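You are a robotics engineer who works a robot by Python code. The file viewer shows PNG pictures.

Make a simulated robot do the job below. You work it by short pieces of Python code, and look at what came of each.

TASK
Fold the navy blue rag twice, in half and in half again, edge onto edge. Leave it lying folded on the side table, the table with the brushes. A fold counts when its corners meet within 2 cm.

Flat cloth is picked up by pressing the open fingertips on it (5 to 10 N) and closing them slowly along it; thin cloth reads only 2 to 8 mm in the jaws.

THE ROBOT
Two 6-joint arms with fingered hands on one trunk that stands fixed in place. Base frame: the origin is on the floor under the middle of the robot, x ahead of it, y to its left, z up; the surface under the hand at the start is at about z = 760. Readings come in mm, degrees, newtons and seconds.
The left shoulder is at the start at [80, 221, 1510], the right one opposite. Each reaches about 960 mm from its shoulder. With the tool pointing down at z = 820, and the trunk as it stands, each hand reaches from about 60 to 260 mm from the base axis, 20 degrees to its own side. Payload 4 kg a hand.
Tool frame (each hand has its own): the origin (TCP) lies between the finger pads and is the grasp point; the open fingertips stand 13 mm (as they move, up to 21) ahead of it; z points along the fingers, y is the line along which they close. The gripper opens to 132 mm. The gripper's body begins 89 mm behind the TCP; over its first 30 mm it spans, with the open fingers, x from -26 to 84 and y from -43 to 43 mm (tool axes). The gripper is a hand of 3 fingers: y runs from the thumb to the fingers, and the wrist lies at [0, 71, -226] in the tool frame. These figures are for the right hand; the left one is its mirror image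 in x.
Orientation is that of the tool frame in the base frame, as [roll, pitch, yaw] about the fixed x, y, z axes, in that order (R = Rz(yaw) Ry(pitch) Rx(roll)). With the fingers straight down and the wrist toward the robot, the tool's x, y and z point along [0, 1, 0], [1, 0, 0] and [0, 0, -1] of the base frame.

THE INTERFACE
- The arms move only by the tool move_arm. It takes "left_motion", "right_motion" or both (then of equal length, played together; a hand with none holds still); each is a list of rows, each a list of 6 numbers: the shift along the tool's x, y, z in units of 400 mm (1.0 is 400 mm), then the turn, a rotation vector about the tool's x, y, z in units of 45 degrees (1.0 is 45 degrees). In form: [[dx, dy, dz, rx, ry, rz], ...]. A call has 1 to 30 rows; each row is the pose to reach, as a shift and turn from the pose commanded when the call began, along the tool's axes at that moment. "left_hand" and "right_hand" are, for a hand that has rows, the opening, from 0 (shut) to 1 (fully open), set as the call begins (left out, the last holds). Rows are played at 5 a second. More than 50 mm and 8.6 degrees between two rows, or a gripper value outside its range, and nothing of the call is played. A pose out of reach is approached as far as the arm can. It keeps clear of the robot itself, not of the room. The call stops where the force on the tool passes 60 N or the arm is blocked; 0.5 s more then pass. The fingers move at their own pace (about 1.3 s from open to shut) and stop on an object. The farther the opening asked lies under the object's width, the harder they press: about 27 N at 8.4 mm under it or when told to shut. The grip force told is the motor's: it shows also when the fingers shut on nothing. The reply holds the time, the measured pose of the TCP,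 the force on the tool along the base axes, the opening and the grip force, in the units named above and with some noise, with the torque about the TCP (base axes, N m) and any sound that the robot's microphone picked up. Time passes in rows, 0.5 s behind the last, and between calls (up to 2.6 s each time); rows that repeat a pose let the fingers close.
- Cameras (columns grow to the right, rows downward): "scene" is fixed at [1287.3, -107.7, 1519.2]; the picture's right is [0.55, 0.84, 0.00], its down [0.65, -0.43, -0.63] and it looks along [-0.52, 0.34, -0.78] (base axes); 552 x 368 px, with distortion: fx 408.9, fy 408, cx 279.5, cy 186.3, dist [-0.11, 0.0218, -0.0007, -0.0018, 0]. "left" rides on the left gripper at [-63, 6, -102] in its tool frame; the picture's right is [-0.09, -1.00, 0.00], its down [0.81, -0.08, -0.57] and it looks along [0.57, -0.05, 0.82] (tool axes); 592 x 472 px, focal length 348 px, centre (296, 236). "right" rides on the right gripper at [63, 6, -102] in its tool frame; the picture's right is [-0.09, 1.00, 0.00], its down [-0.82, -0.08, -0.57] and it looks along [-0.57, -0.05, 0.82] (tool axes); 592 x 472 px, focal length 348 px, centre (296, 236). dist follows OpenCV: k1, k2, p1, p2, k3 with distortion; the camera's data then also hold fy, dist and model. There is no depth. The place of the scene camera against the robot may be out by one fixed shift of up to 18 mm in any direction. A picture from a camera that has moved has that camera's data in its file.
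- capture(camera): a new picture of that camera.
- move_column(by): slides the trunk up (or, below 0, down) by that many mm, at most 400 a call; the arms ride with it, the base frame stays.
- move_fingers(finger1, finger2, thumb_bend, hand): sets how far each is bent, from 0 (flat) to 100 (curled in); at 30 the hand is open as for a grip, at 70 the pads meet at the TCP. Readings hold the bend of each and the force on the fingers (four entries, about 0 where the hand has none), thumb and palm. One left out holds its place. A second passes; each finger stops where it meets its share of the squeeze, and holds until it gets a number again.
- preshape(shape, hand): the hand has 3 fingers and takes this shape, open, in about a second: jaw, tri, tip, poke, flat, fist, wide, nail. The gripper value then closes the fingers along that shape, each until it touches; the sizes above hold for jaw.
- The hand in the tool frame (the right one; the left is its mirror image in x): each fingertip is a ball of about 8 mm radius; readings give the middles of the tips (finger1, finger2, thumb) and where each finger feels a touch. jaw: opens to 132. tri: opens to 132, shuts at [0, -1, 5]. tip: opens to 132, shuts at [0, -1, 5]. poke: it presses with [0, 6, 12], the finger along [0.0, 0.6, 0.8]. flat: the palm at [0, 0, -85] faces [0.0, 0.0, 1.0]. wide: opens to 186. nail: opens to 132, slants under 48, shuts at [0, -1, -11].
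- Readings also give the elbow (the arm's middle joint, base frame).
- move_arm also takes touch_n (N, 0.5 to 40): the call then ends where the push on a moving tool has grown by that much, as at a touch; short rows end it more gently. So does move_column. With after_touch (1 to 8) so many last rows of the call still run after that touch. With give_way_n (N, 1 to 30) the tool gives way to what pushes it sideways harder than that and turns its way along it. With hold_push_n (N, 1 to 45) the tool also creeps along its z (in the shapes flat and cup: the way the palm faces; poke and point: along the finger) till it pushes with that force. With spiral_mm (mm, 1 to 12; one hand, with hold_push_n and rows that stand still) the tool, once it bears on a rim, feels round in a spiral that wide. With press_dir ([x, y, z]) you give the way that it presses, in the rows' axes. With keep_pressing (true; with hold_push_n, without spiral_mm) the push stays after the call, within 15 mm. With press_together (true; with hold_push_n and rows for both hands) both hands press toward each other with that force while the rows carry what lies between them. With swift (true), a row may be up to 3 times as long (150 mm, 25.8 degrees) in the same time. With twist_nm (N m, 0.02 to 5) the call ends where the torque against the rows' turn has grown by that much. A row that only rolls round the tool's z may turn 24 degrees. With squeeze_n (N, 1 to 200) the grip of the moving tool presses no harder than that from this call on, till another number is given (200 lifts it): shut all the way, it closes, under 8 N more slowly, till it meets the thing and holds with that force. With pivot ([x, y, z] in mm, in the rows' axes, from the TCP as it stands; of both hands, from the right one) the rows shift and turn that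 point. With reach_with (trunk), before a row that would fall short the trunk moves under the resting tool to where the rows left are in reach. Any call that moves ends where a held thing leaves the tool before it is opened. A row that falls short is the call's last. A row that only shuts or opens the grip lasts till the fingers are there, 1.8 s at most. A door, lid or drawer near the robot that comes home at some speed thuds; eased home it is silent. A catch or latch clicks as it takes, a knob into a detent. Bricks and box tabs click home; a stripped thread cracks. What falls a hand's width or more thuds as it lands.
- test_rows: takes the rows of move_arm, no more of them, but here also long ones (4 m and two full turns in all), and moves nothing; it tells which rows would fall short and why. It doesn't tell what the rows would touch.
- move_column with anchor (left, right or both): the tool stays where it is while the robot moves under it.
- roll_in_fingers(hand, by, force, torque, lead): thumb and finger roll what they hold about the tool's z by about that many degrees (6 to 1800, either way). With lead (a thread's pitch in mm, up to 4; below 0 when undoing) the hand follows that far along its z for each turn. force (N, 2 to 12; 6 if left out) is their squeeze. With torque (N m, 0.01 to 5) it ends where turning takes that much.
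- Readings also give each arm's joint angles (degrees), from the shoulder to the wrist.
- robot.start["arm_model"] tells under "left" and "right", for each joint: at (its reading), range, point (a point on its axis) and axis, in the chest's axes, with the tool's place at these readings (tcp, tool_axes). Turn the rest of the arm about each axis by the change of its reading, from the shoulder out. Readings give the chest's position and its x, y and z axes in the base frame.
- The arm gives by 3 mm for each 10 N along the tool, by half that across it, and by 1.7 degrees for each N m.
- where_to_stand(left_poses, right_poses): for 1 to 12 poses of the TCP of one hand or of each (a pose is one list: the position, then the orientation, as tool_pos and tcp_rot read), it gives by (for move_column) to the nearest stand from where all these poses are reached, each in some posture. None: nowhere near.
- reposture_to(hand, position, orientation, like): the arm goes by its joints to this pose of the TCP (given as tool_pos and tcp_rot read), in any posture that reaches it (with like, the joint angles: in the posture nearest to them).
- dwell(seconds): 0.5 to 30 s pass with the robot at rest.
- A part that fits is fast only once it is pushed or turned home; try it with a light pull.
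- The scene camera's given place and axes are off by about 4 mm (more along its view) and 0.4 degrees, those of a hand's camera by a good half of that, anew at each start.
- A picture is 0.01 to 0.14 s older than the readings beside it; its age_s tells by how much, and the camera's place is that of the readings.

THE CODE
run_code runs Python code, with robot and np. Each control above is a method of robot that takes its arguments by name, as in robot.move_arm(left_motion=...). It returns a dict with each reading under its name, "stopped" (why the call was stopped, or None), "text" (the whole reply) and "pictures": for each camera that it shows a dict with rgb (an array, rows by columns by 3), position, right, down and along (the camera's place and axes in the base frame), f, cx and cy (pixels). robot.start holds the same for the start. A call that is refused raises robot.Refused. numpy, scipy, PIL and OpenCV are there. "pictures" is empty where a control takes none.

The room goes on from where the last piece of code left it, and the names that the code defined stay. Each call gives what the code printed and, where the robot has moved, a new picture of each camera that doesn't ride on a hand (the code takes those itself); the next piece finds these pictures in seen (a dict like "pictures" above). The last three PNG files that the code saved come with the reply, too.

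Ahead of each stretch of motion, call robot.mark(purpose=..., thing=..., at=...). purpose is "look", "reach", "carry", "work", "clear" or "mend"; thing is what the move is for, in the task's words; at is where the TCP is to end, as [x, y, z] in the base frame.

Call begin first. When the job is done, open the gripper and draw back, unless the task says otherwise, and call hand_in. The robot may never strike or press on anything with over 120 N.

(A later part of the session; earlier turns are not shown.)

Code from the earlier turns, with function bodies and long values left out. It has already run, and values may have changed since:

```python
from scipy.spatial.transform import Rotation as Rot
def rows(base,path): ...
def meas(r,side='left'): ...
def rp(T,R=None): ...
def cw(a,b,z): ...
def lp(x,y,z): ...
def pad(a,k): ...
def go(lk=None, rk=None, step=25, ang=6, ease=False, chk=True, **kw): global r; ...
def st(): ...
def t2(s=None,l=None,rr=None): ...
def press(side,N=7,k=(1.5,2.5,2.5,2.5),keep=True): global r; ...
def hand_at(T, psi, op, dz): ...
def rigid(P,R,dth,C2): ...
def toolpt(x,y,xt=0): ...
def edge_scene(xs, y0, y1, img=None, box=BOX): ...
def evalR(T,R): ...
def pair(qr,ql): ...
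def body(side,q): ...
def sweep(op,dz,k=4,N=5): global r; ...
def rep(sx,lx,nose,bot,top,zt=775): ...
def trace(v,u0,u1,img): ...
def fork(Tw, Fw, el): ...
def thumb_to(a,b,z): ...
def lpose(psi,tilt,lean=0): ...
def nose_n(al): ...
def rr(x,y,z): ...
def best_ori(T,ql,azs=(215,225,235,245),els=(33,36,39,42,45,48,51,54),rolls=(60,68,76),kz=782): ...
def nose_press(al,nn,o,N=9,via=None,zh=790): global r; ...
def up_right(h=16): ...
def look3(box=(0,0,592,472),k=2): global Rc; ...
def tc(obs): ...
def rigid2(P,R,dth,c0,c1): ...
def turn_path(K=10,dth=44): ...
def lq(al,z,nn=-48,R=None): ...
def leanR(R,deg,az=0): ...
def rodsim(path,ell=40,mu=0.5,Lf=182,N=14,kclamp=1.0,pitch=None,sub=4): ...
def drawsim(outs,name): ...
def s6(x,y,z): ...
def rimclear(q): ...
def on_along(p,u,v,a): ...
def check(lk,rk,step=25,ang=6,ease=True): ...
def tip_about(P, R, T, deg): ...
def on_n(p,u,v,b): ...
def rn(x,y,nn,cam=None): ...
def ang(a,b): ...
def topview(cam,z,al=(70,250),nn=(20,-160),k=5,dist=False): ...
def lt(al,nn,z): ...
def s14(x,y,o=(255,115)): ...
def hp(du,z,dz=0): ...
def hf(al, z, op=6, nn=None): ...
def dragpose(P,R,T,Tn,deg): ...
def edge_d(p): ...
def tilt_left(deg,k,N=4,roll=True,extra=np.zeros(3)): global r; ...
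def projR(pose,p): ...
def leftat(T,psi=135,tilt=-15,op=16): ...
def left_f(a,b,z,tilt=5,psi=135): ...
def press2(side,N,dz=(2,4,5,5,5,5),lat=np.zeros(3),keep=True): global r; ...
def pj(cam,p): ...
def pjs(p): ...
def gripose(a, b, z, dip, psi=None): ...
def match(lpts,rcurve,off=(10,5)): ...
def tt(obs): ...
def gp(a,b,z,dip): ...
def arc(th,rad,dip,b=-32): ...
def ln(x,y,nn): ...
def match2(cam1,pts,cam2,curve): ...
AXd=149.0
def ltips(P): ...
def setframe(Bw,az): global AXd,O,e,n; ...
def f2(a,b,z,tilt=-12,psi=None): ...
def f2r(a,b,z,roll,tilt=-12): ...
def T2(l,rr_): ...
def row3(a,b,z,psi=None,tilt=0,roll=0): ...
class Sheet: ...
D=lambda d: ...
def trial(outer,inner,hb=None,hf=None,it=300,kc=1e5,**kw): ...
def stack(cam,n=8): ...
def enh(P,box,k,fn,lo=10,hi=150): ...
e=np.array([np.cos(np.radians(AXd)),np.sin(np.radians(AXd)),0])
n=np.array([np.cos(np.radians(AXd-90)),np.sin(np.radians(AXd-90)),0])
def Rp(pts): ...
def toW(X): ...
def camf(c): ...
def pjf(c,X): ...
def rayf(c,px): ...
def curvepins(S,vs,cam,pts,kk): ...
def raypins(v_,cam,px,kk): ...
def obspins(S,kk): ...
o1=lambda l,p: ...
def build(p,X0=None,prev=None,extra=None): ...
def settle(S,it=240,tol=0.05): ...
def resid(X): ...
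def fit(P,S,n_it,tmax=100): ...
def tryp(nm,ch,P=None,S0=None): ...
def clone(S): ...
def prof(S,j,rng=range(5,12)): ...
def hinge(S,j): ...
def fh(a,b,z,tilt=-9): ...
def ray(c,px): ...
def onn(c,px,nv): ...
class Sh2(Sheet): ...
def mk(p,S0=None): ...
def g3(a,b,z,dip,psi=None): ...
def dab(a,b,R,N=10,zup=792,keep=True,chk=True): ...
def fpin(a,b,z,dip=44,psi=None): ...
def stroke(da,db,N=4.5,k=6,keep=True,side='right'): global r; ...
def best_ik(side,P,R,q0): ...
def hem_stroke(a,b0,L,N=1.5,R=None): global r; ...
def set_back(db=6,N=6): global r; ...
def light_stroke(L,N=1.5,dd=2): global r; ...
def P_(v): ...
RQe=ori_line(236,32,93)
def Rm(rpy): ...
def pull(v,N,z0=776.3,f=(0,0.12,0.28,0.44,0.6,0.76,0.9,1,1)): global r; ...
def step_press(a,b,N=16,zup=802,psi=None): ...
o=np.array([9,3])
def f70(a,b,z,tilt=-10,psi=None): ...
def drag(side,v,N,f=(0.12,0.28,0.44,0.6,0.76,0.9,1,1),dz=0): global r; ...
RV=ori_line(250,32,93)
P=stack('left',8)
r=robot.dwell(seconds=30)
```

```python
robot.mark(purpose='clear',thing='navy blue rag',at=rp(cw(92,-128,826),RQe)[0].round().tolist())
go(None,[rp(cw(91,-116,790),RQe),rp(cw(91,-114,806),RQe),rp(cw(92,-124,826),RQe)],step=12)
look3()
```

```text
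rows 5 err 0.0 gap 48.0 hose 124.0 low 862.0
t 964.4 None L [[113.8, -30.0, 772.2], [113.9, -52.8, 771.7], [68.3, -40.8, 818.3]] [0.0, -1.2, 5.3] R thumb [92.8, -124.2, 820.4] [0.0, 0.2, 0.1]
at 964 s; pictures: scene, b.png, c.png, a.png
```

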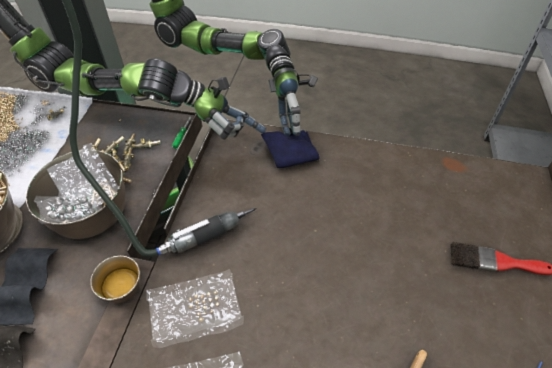

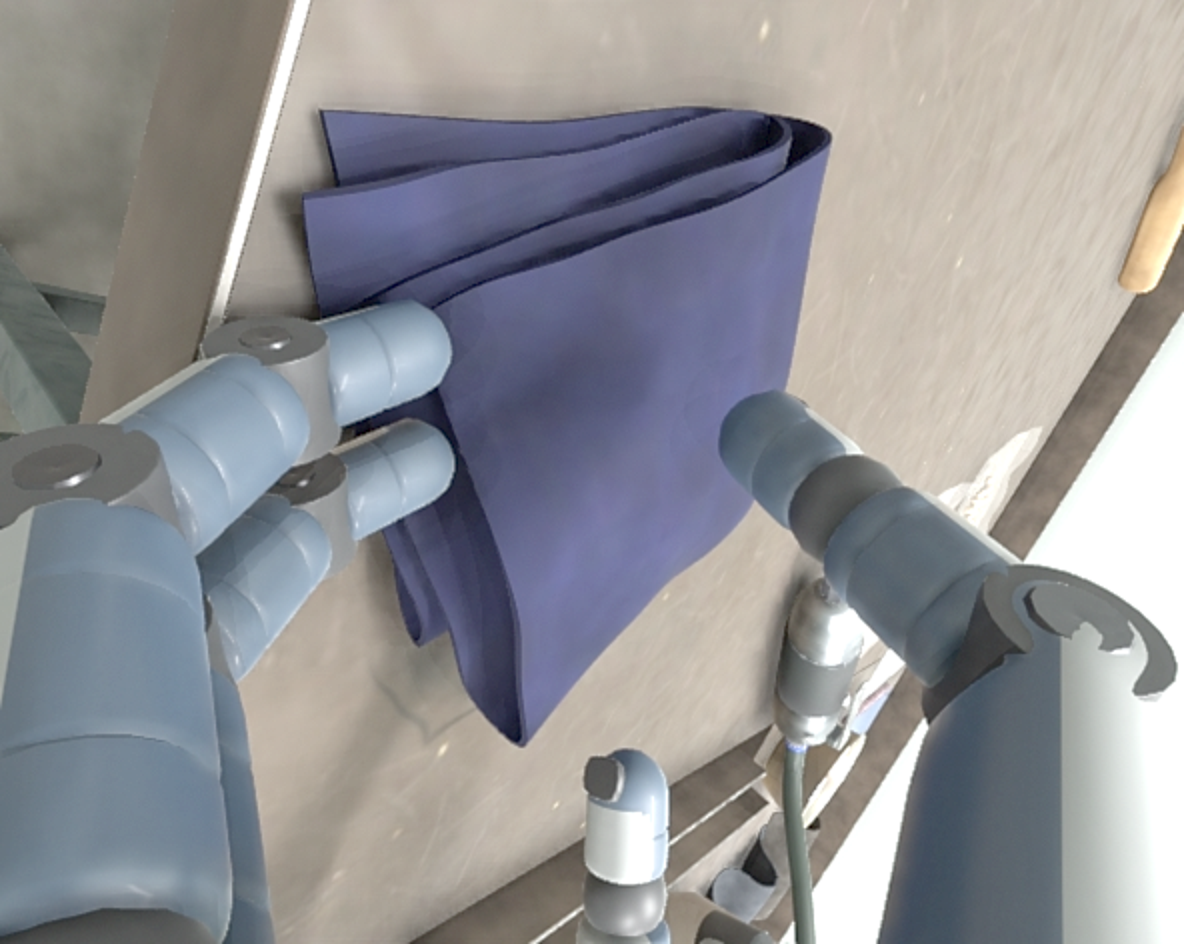

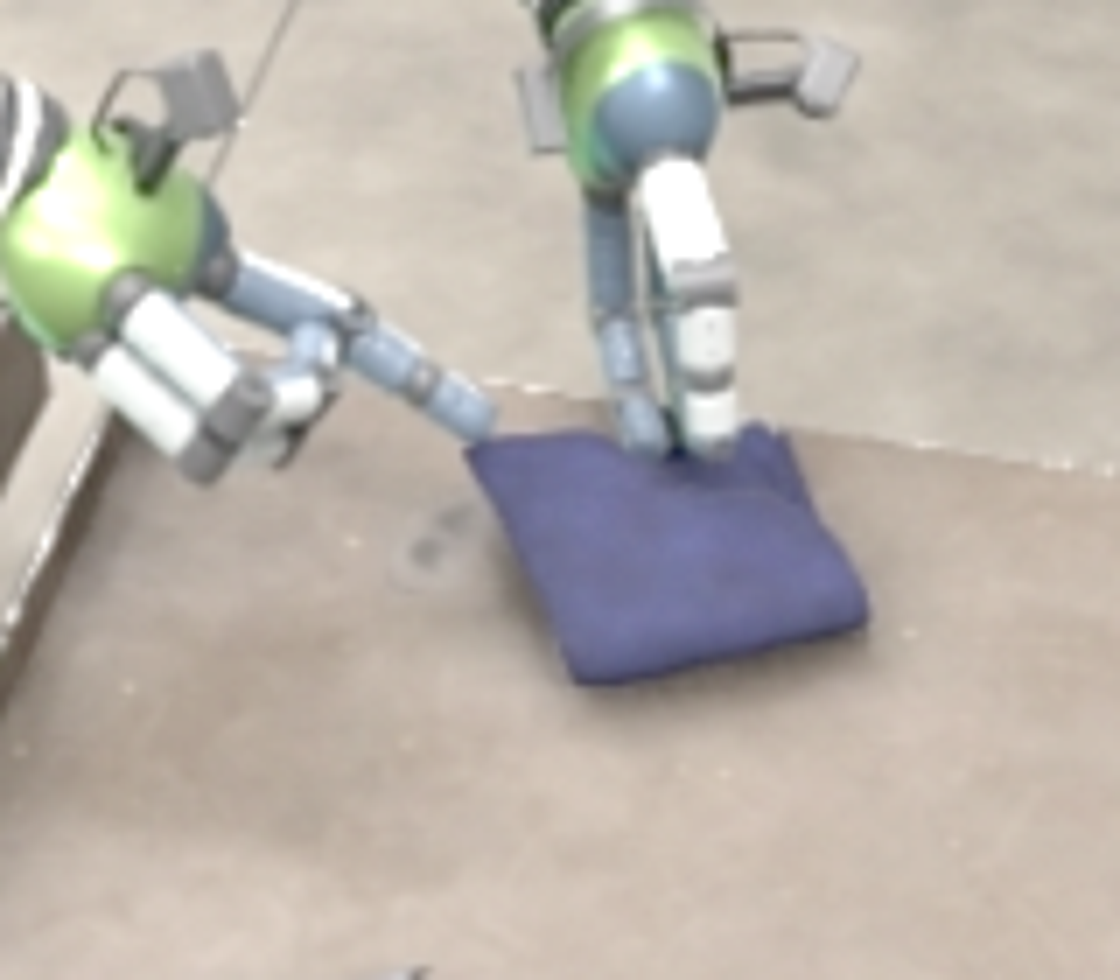

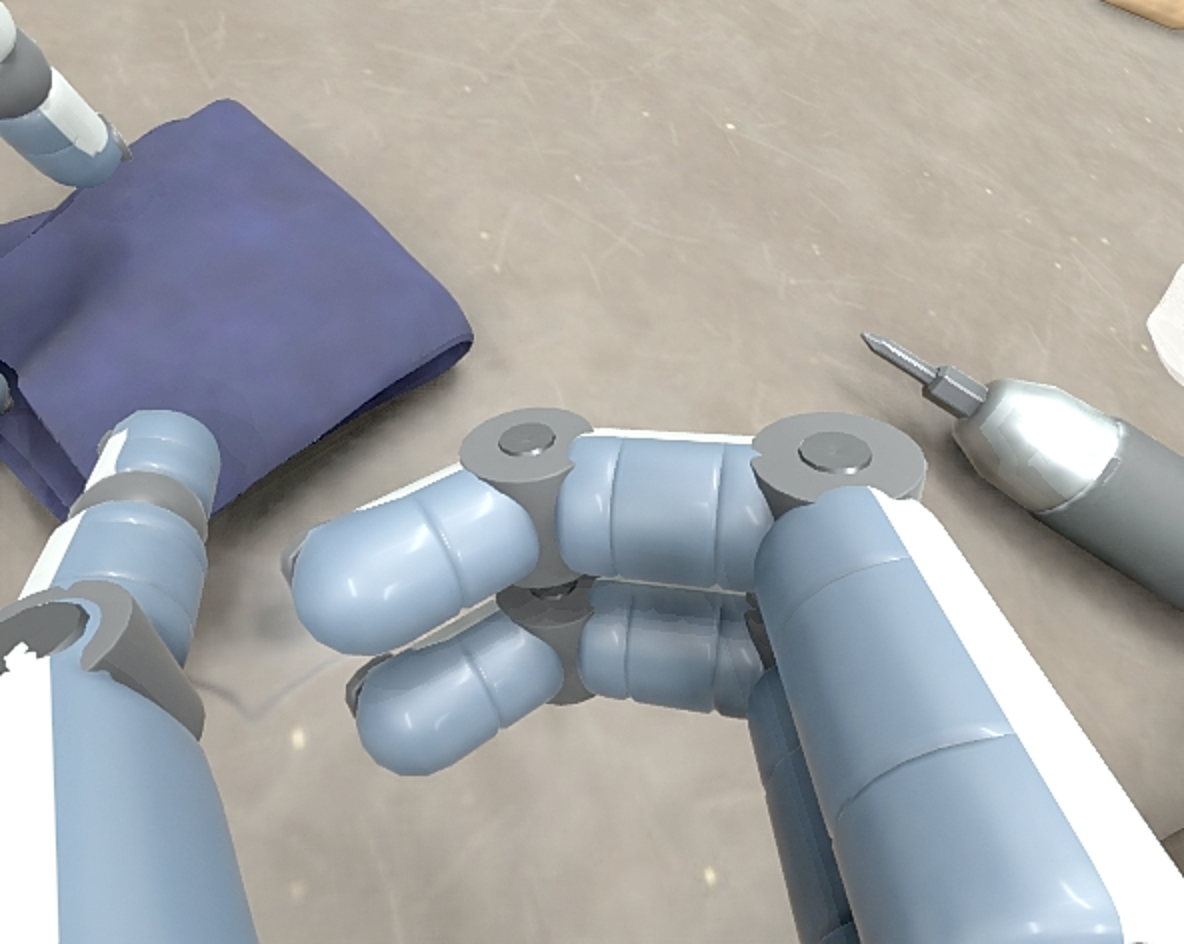

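```python
print('NR',t2(s=(466,452),l=(523,745)))
robot.mark(purpose='clear',thing='navy blue rag',at=fpin(126,-38,812,46)[0].round().tolist())
go([fpin(114.5,-42,786,46),fpin(118,-41,798,46),fpin(126,-38,810,46)],[rp(cw(96,-130,826),RQe),rp(cw(100,-136,826),RV)],step=10)
look3()
```

```text
NR ([102.1, -125.0, 795.3], 1.5)
rows 5 err 0.0 gap 68.0 hose 83.0 low 859.0
t 966.0 None L [[127.4, -27.8, 809.9], [127.8, -50.6, 809.6], [81.8, -38.6, 855.9]] [0.6, 0.8, -0.4] R thumb [100.0, -136.7, 823.6] [0.7, -0.6, 0.0]
at 966 s; pictures: scene, b.png, c.png, a.png
```

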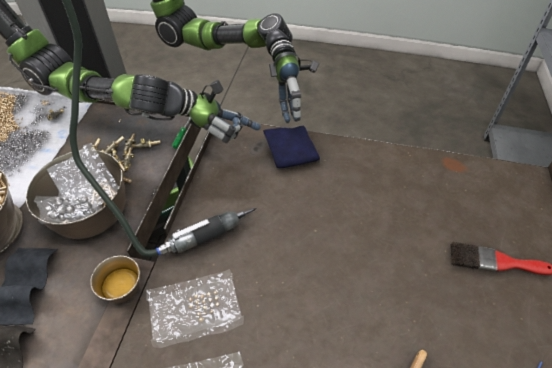

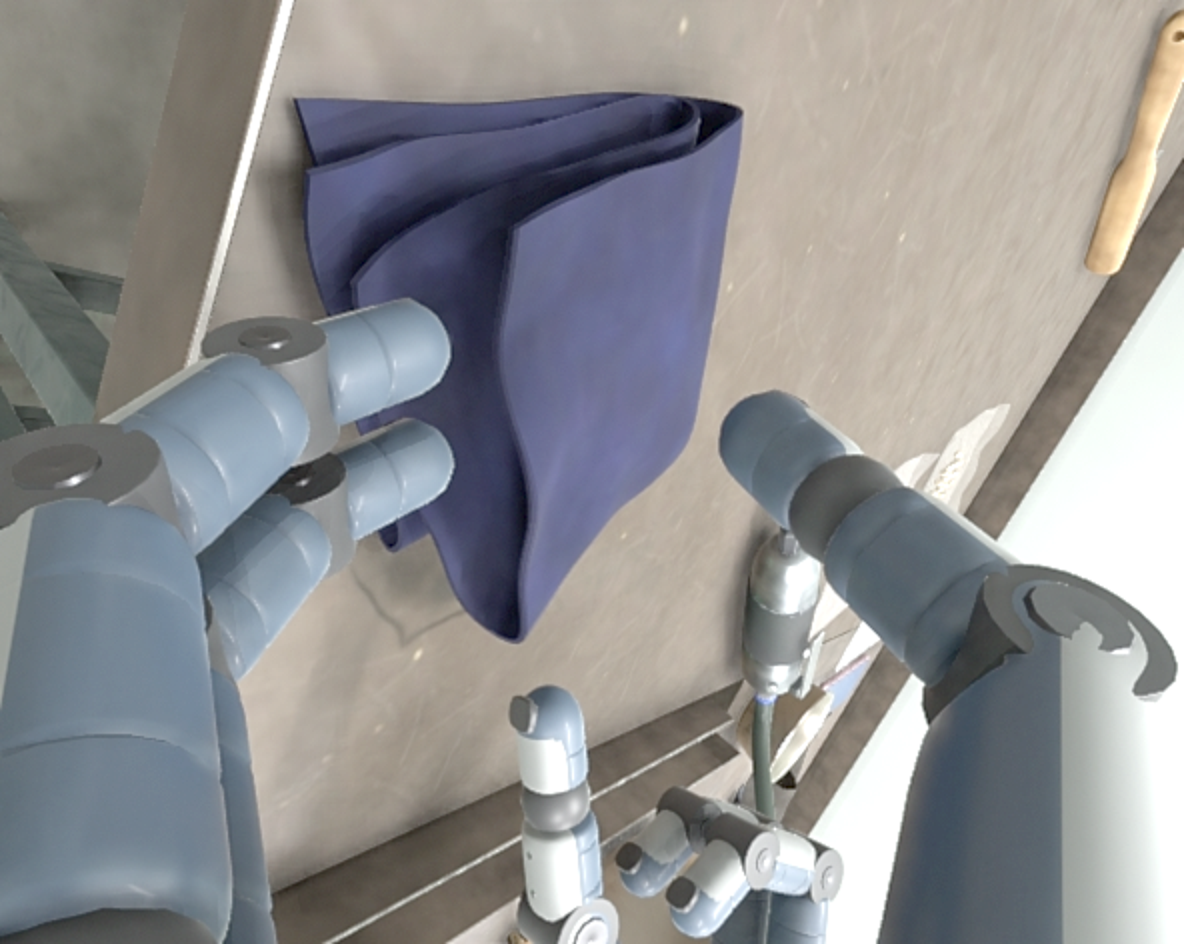

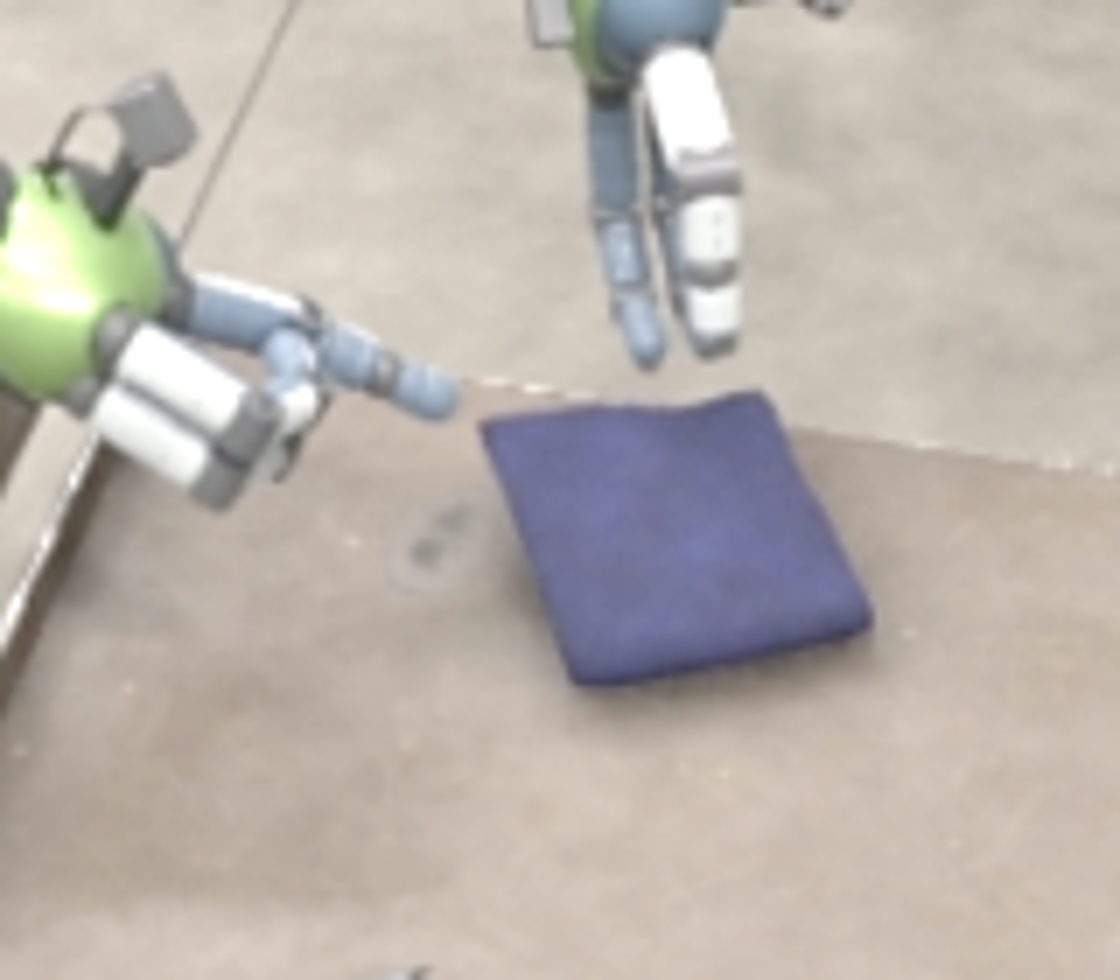

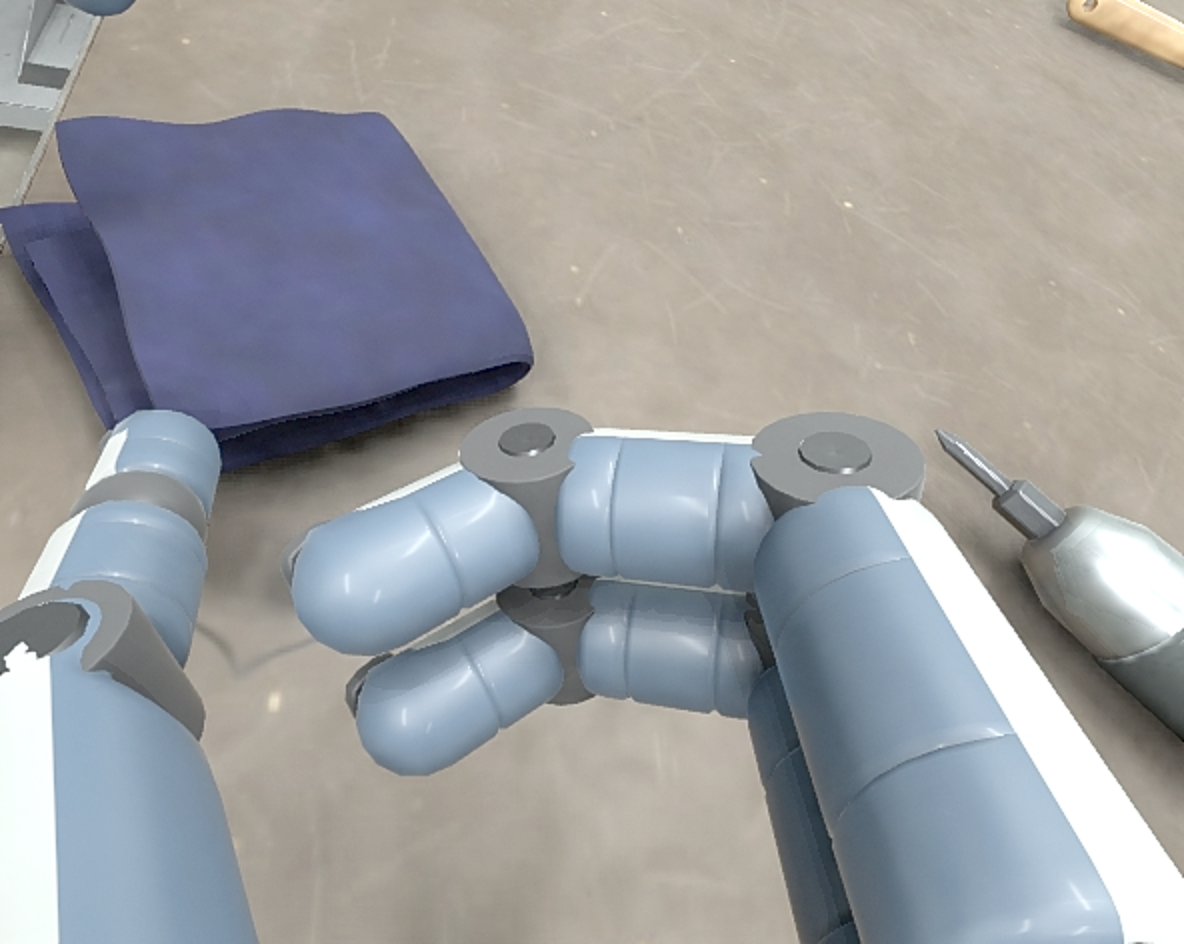

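```python
print('A',T2((308,171),(0,209)),'D',T2((353,279),(27,244)),'C',T2((513,227),(57,122)))
print('B',lp(296,99,765),'NL',lp(395,550,764),'NR',t2(s=(481,427),l=(518,642)))
print('C end edge'); match([(507,270),(499,330),(503,385),(518,440),(529,500),(525,560),(520,610)],[(57,122),(65,170),(80,205),(105,250),(122,305),(135,360),(155,408)],off=o)
print('C free edge'); match([(550,203),(600,181),(650,165),(700,149),(735,122)],[(57,122),(100,116),(150,121),(205,124),(250,114),(295,109),(340,113),(380,113)],off=o)
print('hem'); match([(545,605),(580,555),(620,508),(665,470)],[(215,428),(270,420),(340,402),(400,385),(470,366),(530,358)],off=o)
```

```text
A ([124.9, -8.0, 774.2], [0.7, 0.7]) D ([120.5, -27.4, 778.2], [0.7, 0.7]) C ([101.7, -13.3, 803.1], [0.3, 0.3])
B [122.    1.7 765. ] NL [ 110.4 -114.2  764. ] NR ([100.1, -119.5, 808.0], 1.3)
C end edge
(507, 270) [102.6 -21.3 802.5] 1.0
(499, 330) [103.1 -33.8 801. ] 0.9
(503, 385) [102.2 -46.1 801.5] 0.8
(518, 440) [101.4 -57.7 806. ] 0.7
(529, 500) [100.4 -72.3 809.5] 1.4
(525, 560) [101.1 -89.8 810. ] 1.2
(520, 610) [ 102.  -106.4  810. ] 0.5
C free edge
(550, 203) [ 92.4 -10.4 802. ] 0.8
(600, 181) [ 74.6  -9.2 797. ] 0.5
(650, 165) [ 57.4  -7.8 795. ] 0.4
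(700, 149) [ 39.8  -5.7 794.5] 0.4
(735, 122) [ 17.9  -2.1 787.5] 1.0
hem
(545, 605) [  87.7 -118.9  804. ] 1.6
(580, 555) [  68.6 -115.4  797.5] 0.4
(620, 508) [  45.9 -112.3  791.5] 0.8
(665, 470) [  19.8 -110.7  787.5] 0.4
at 966 s; pictures: none, as the robot has not moved
```

```python
rk=[rp(cw(104,-138,800),RQe),rp(cw(104,-126,787),RQe),rp(cw(102,-110,786),RQe),rp(cw(101,-100,785),RQe)]
lk=[fpin(126,-46,798,45),fpin(118,-50,790,44)]
robot.mark(purpose='reach',thing='navy blue rag',at=rk[-1][0].round().tolist())
ok=go(lk,rk,step=12)
if ok: press2('right',5,dz=(5,9,11,12,12))
look3()
```

```text
rows 7 err 0.0 gap 22.0 hose 99.0 low 851.0
t 968.2 None L [[116.8, -38.2, 789.2], [117.1, -61.0, 789.0], [73.0, -49.0, 837.0]] [0.9, -0.1, -0.9] R thumb [101.9, -99.8, 786.6] [0.2, 0.3, -0.4]
t 969.5 None L [[116.8, -38.1, 789.5], [117.1, -60.9, 789.2], [73.1, -49.1, 837.3]] [-0.1, 1.4, -0.3] R thumb [101.4, -100.6, 772.8] [-1.6, -0.8, 7.8]
at 970 s; pictures: scene, b.png, c.png, a.png
```

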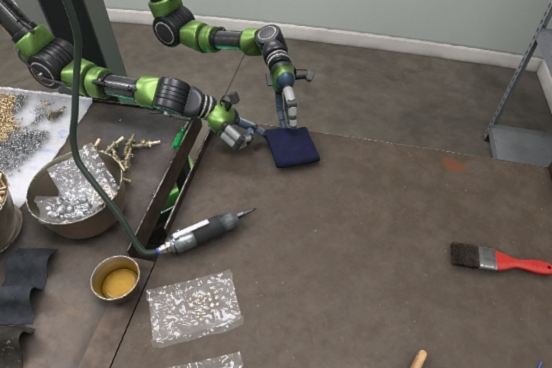

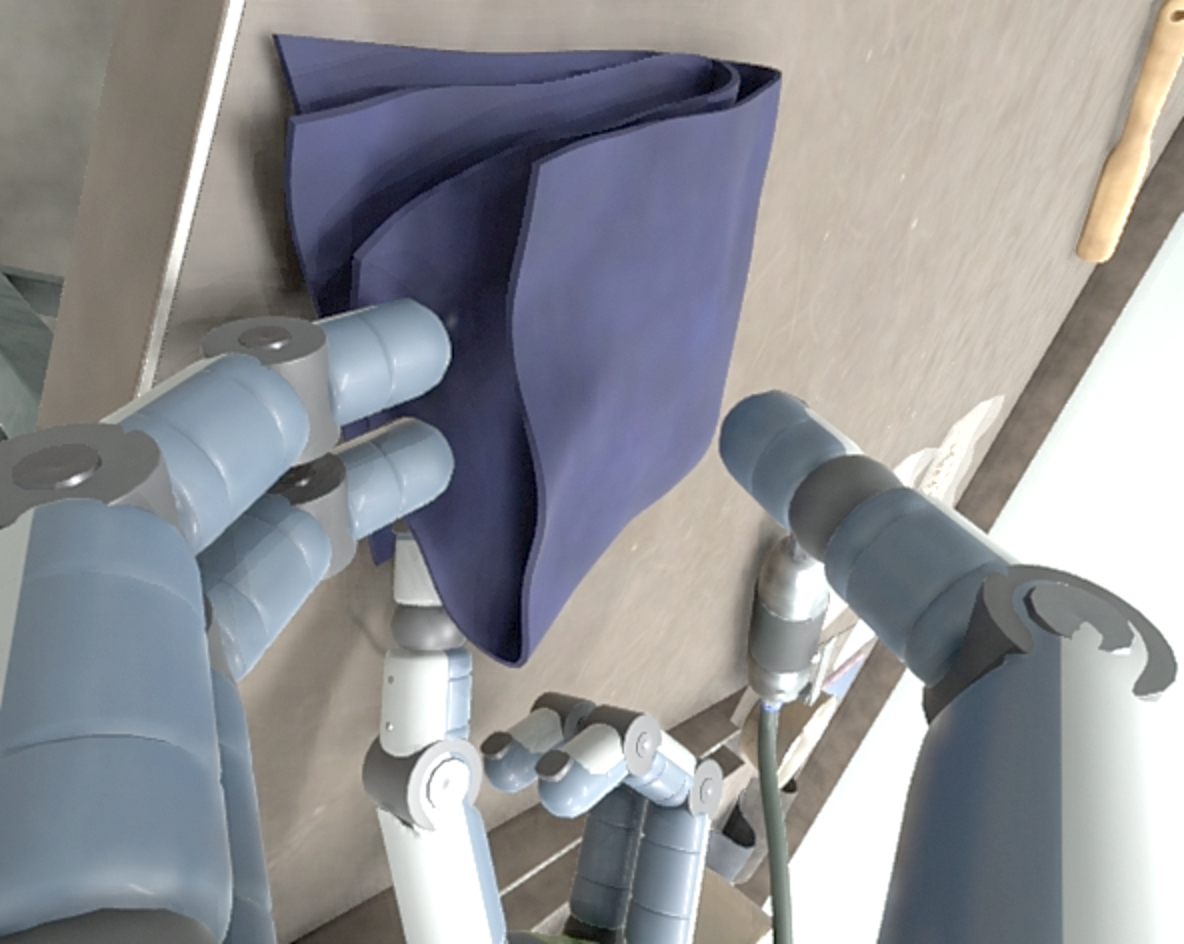

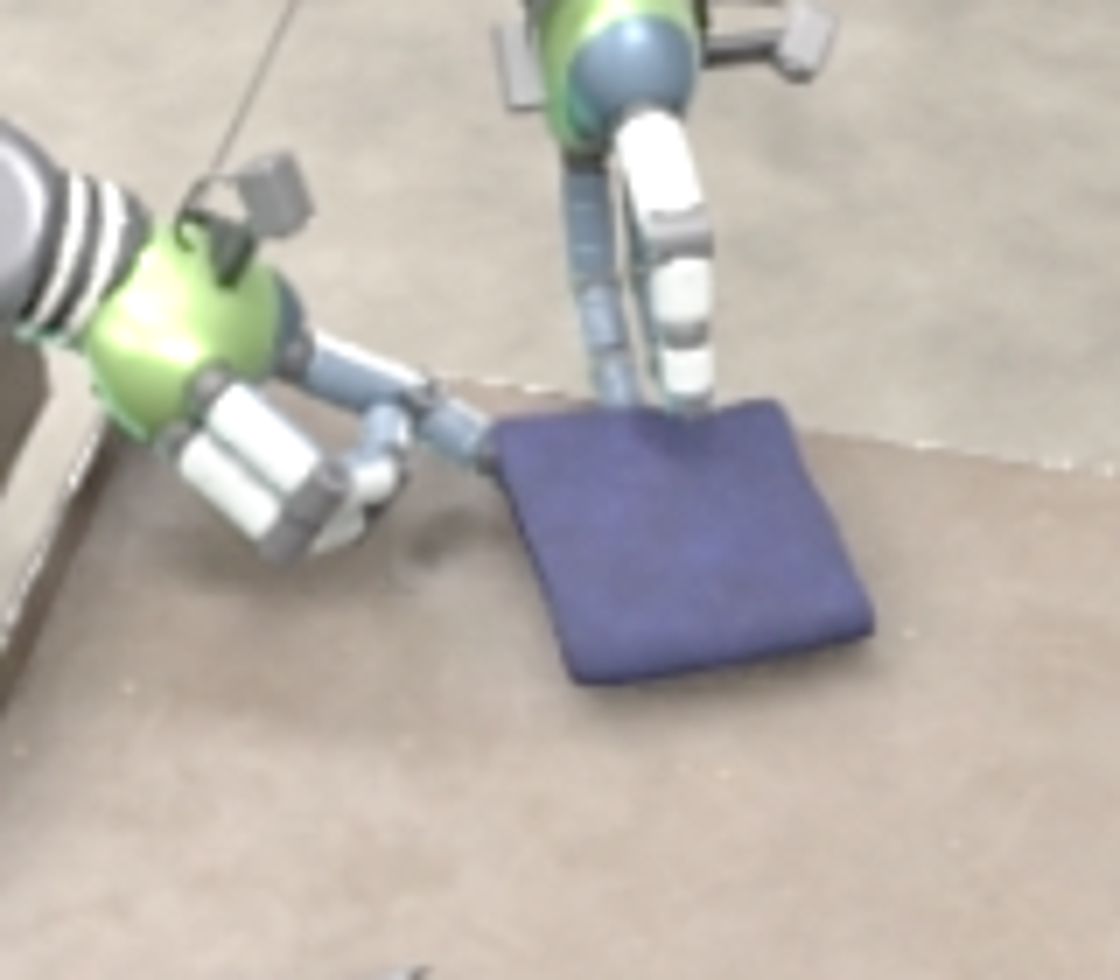

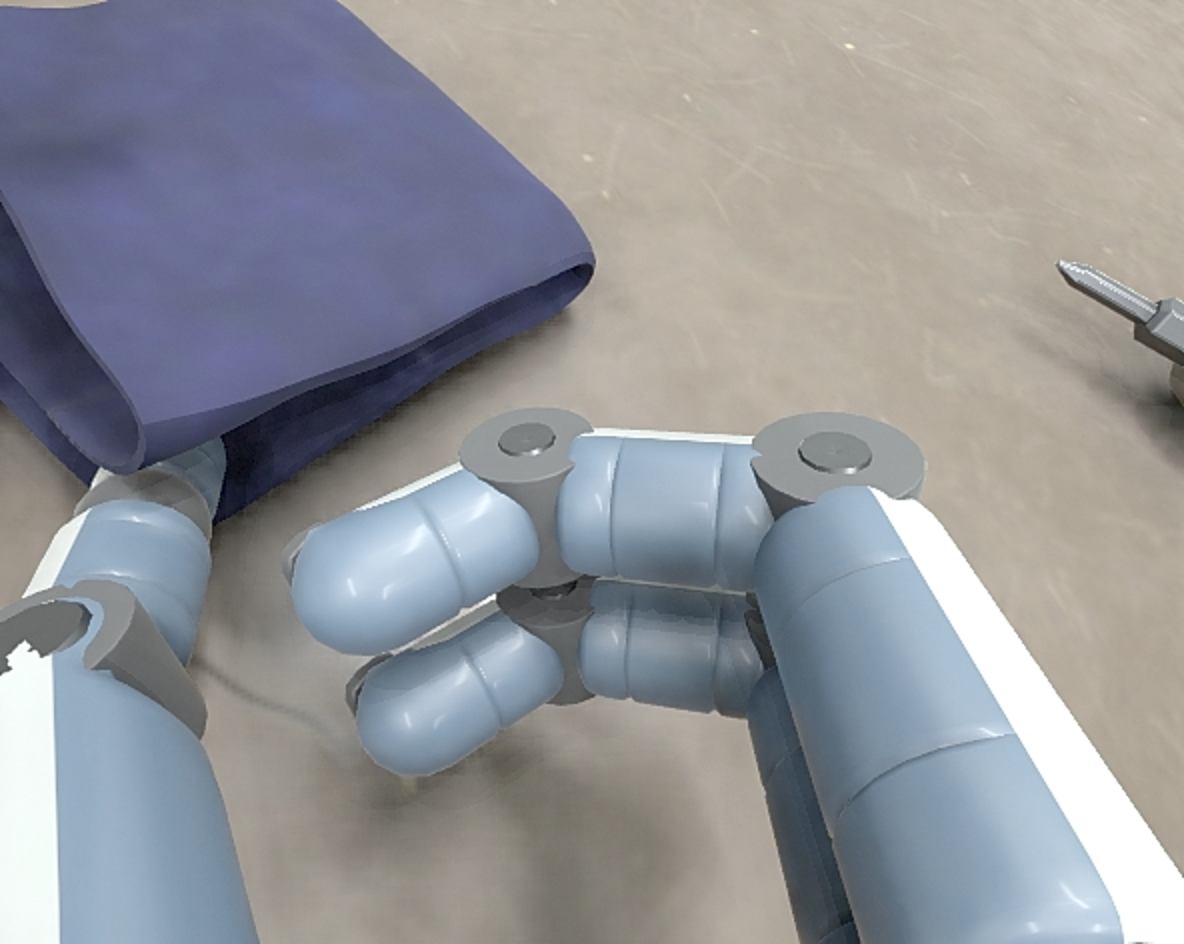

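```python
def dragR(side,v,N,dpsi=0,piv=None,f=(0.08,0.2,0.32,0.44,0.56,0.68,0.8,0.92,1,1),dz=0):
    # drag with a turn about the vertical through piv (base point)
    global r
    P,Rt=meas(r,side); dn=(Rt.T@np.array([0,0,-1.])); piv=P if piv is None else np.array(piv); path=[]
    for x in f:
        Q=Rot.from_euler('z',dpsi*x,degrees=True).as_matrix(); path.append((piv+Q@(P-piv)+v*x+np.array([0,0,-dz]),Q@Rt))
    r=robot.move_arm(hold_push_n=N,press_dir=dn.tolist(),keep_pressing=True,**{side+'_motion':rows((P,Rt),path)}); st()
robot.mark(purpose='work',thing='navy blue rag',at=fpin(94,-48,776,44)[0].round().tolist())
go([fpin(105,-49,787,44),fpin(96,-48,785,44),fpin(93,-48,780,44)],None,step=9,chk=False)
press2('left',1.2,dz=(1,2,2))
look3()
```

```text
t 970.7 None L [[92.9, -36.7, 779.0], [93.0, -59.5, 778.5], [49.1, -47.5, 826.8]] [0.4, -0.2, 0.2] R thumb [100.8, -100.6, 772.9] [0.2, -0.5, 5.4]
t 971.6 None L [[92.6, -36.4, 776.1], [92.7, -59.2, 775.6], [48.8, -47.2, 823.9]] [-0.6, -0.3, 0.8] R thumb [100.9, -100.7, 772.9] [-0.5, 0.8, 5.4]
at 972 s; pictures: scene, b.png, c.png, a.png
```

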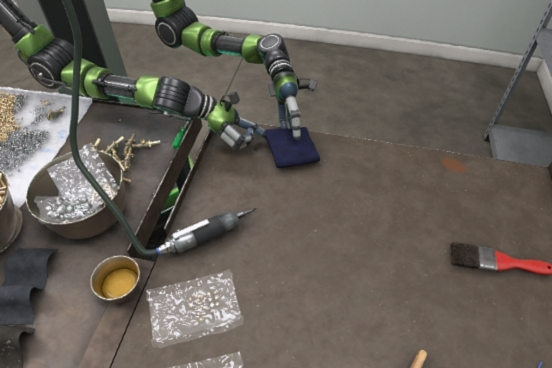

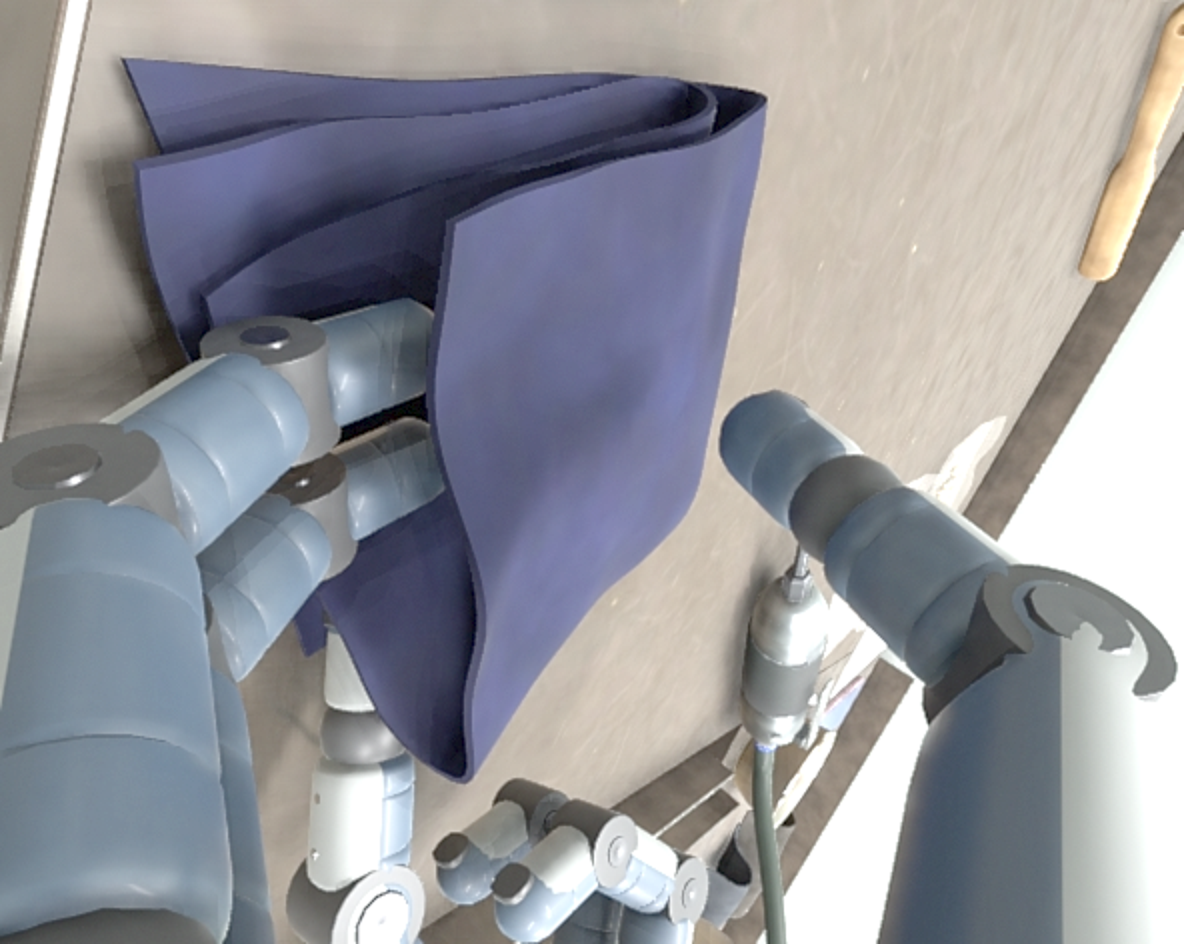

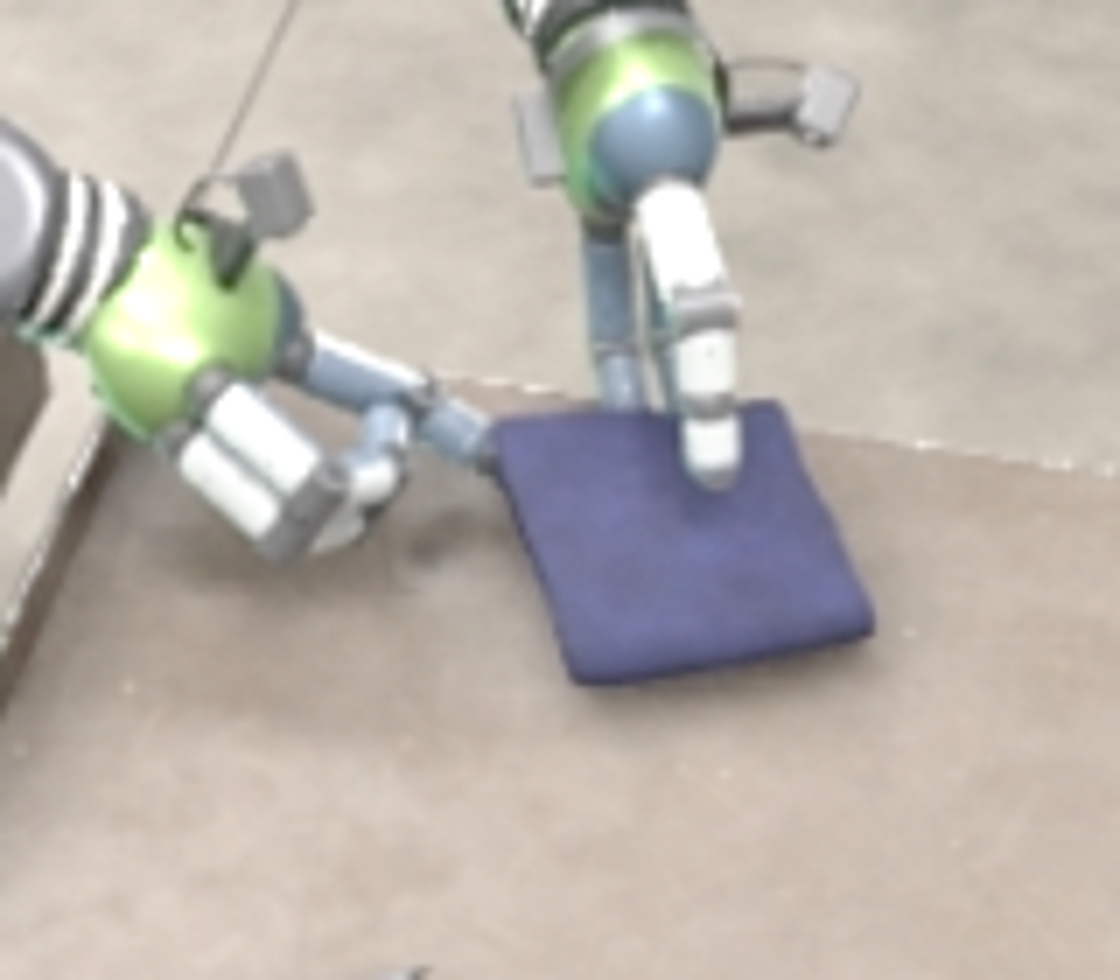

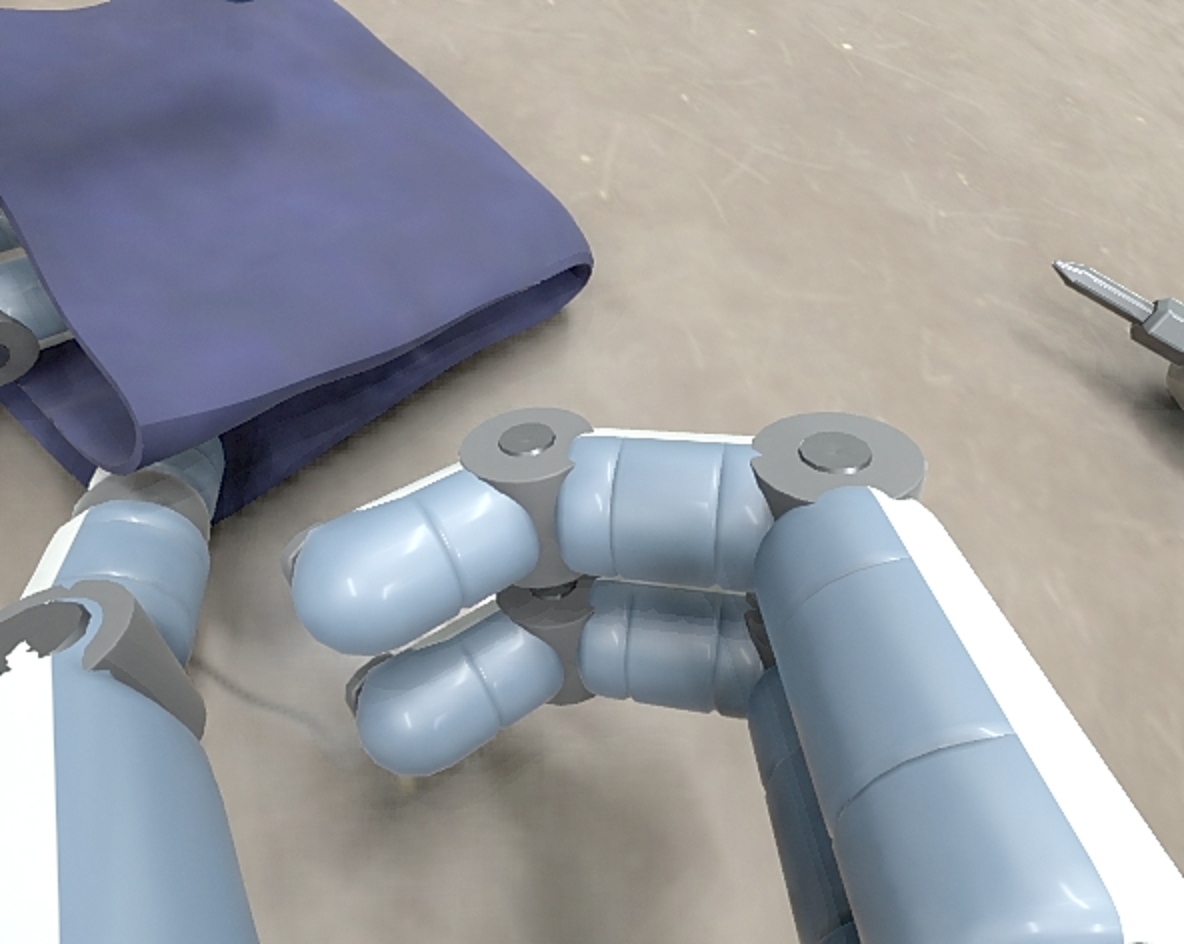

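```python
print('D before',lp(203,294,775),'A',lp(137,163,772),'B',lp(124,59,765))
robot.mark(purpose='work',thing='navy blue rag',at=fpin(84,-26,776,44,AXd-8)[0].round().tolist())
dragR('left',9*n,1.4,dpsi=-8,piv=cw(0,-107,770))
look3()
```

```text
D before [121.8 -22.7 775. ] A [124.6  -7.2 772. ] B [121.1   2.7 765. ]
t 974.0 None L [[82.1, -14.3, 775.6], [86.0, -37.5, 774.7], [41.0, -31.3, 823.1]] [-0.4, -0.3, 1.7] R thumb [100.9, -100.7, 773.0] [0.2, 1.2, 5.1]
at 974 s; pictures: scene, b.png, c.png, a.png
```

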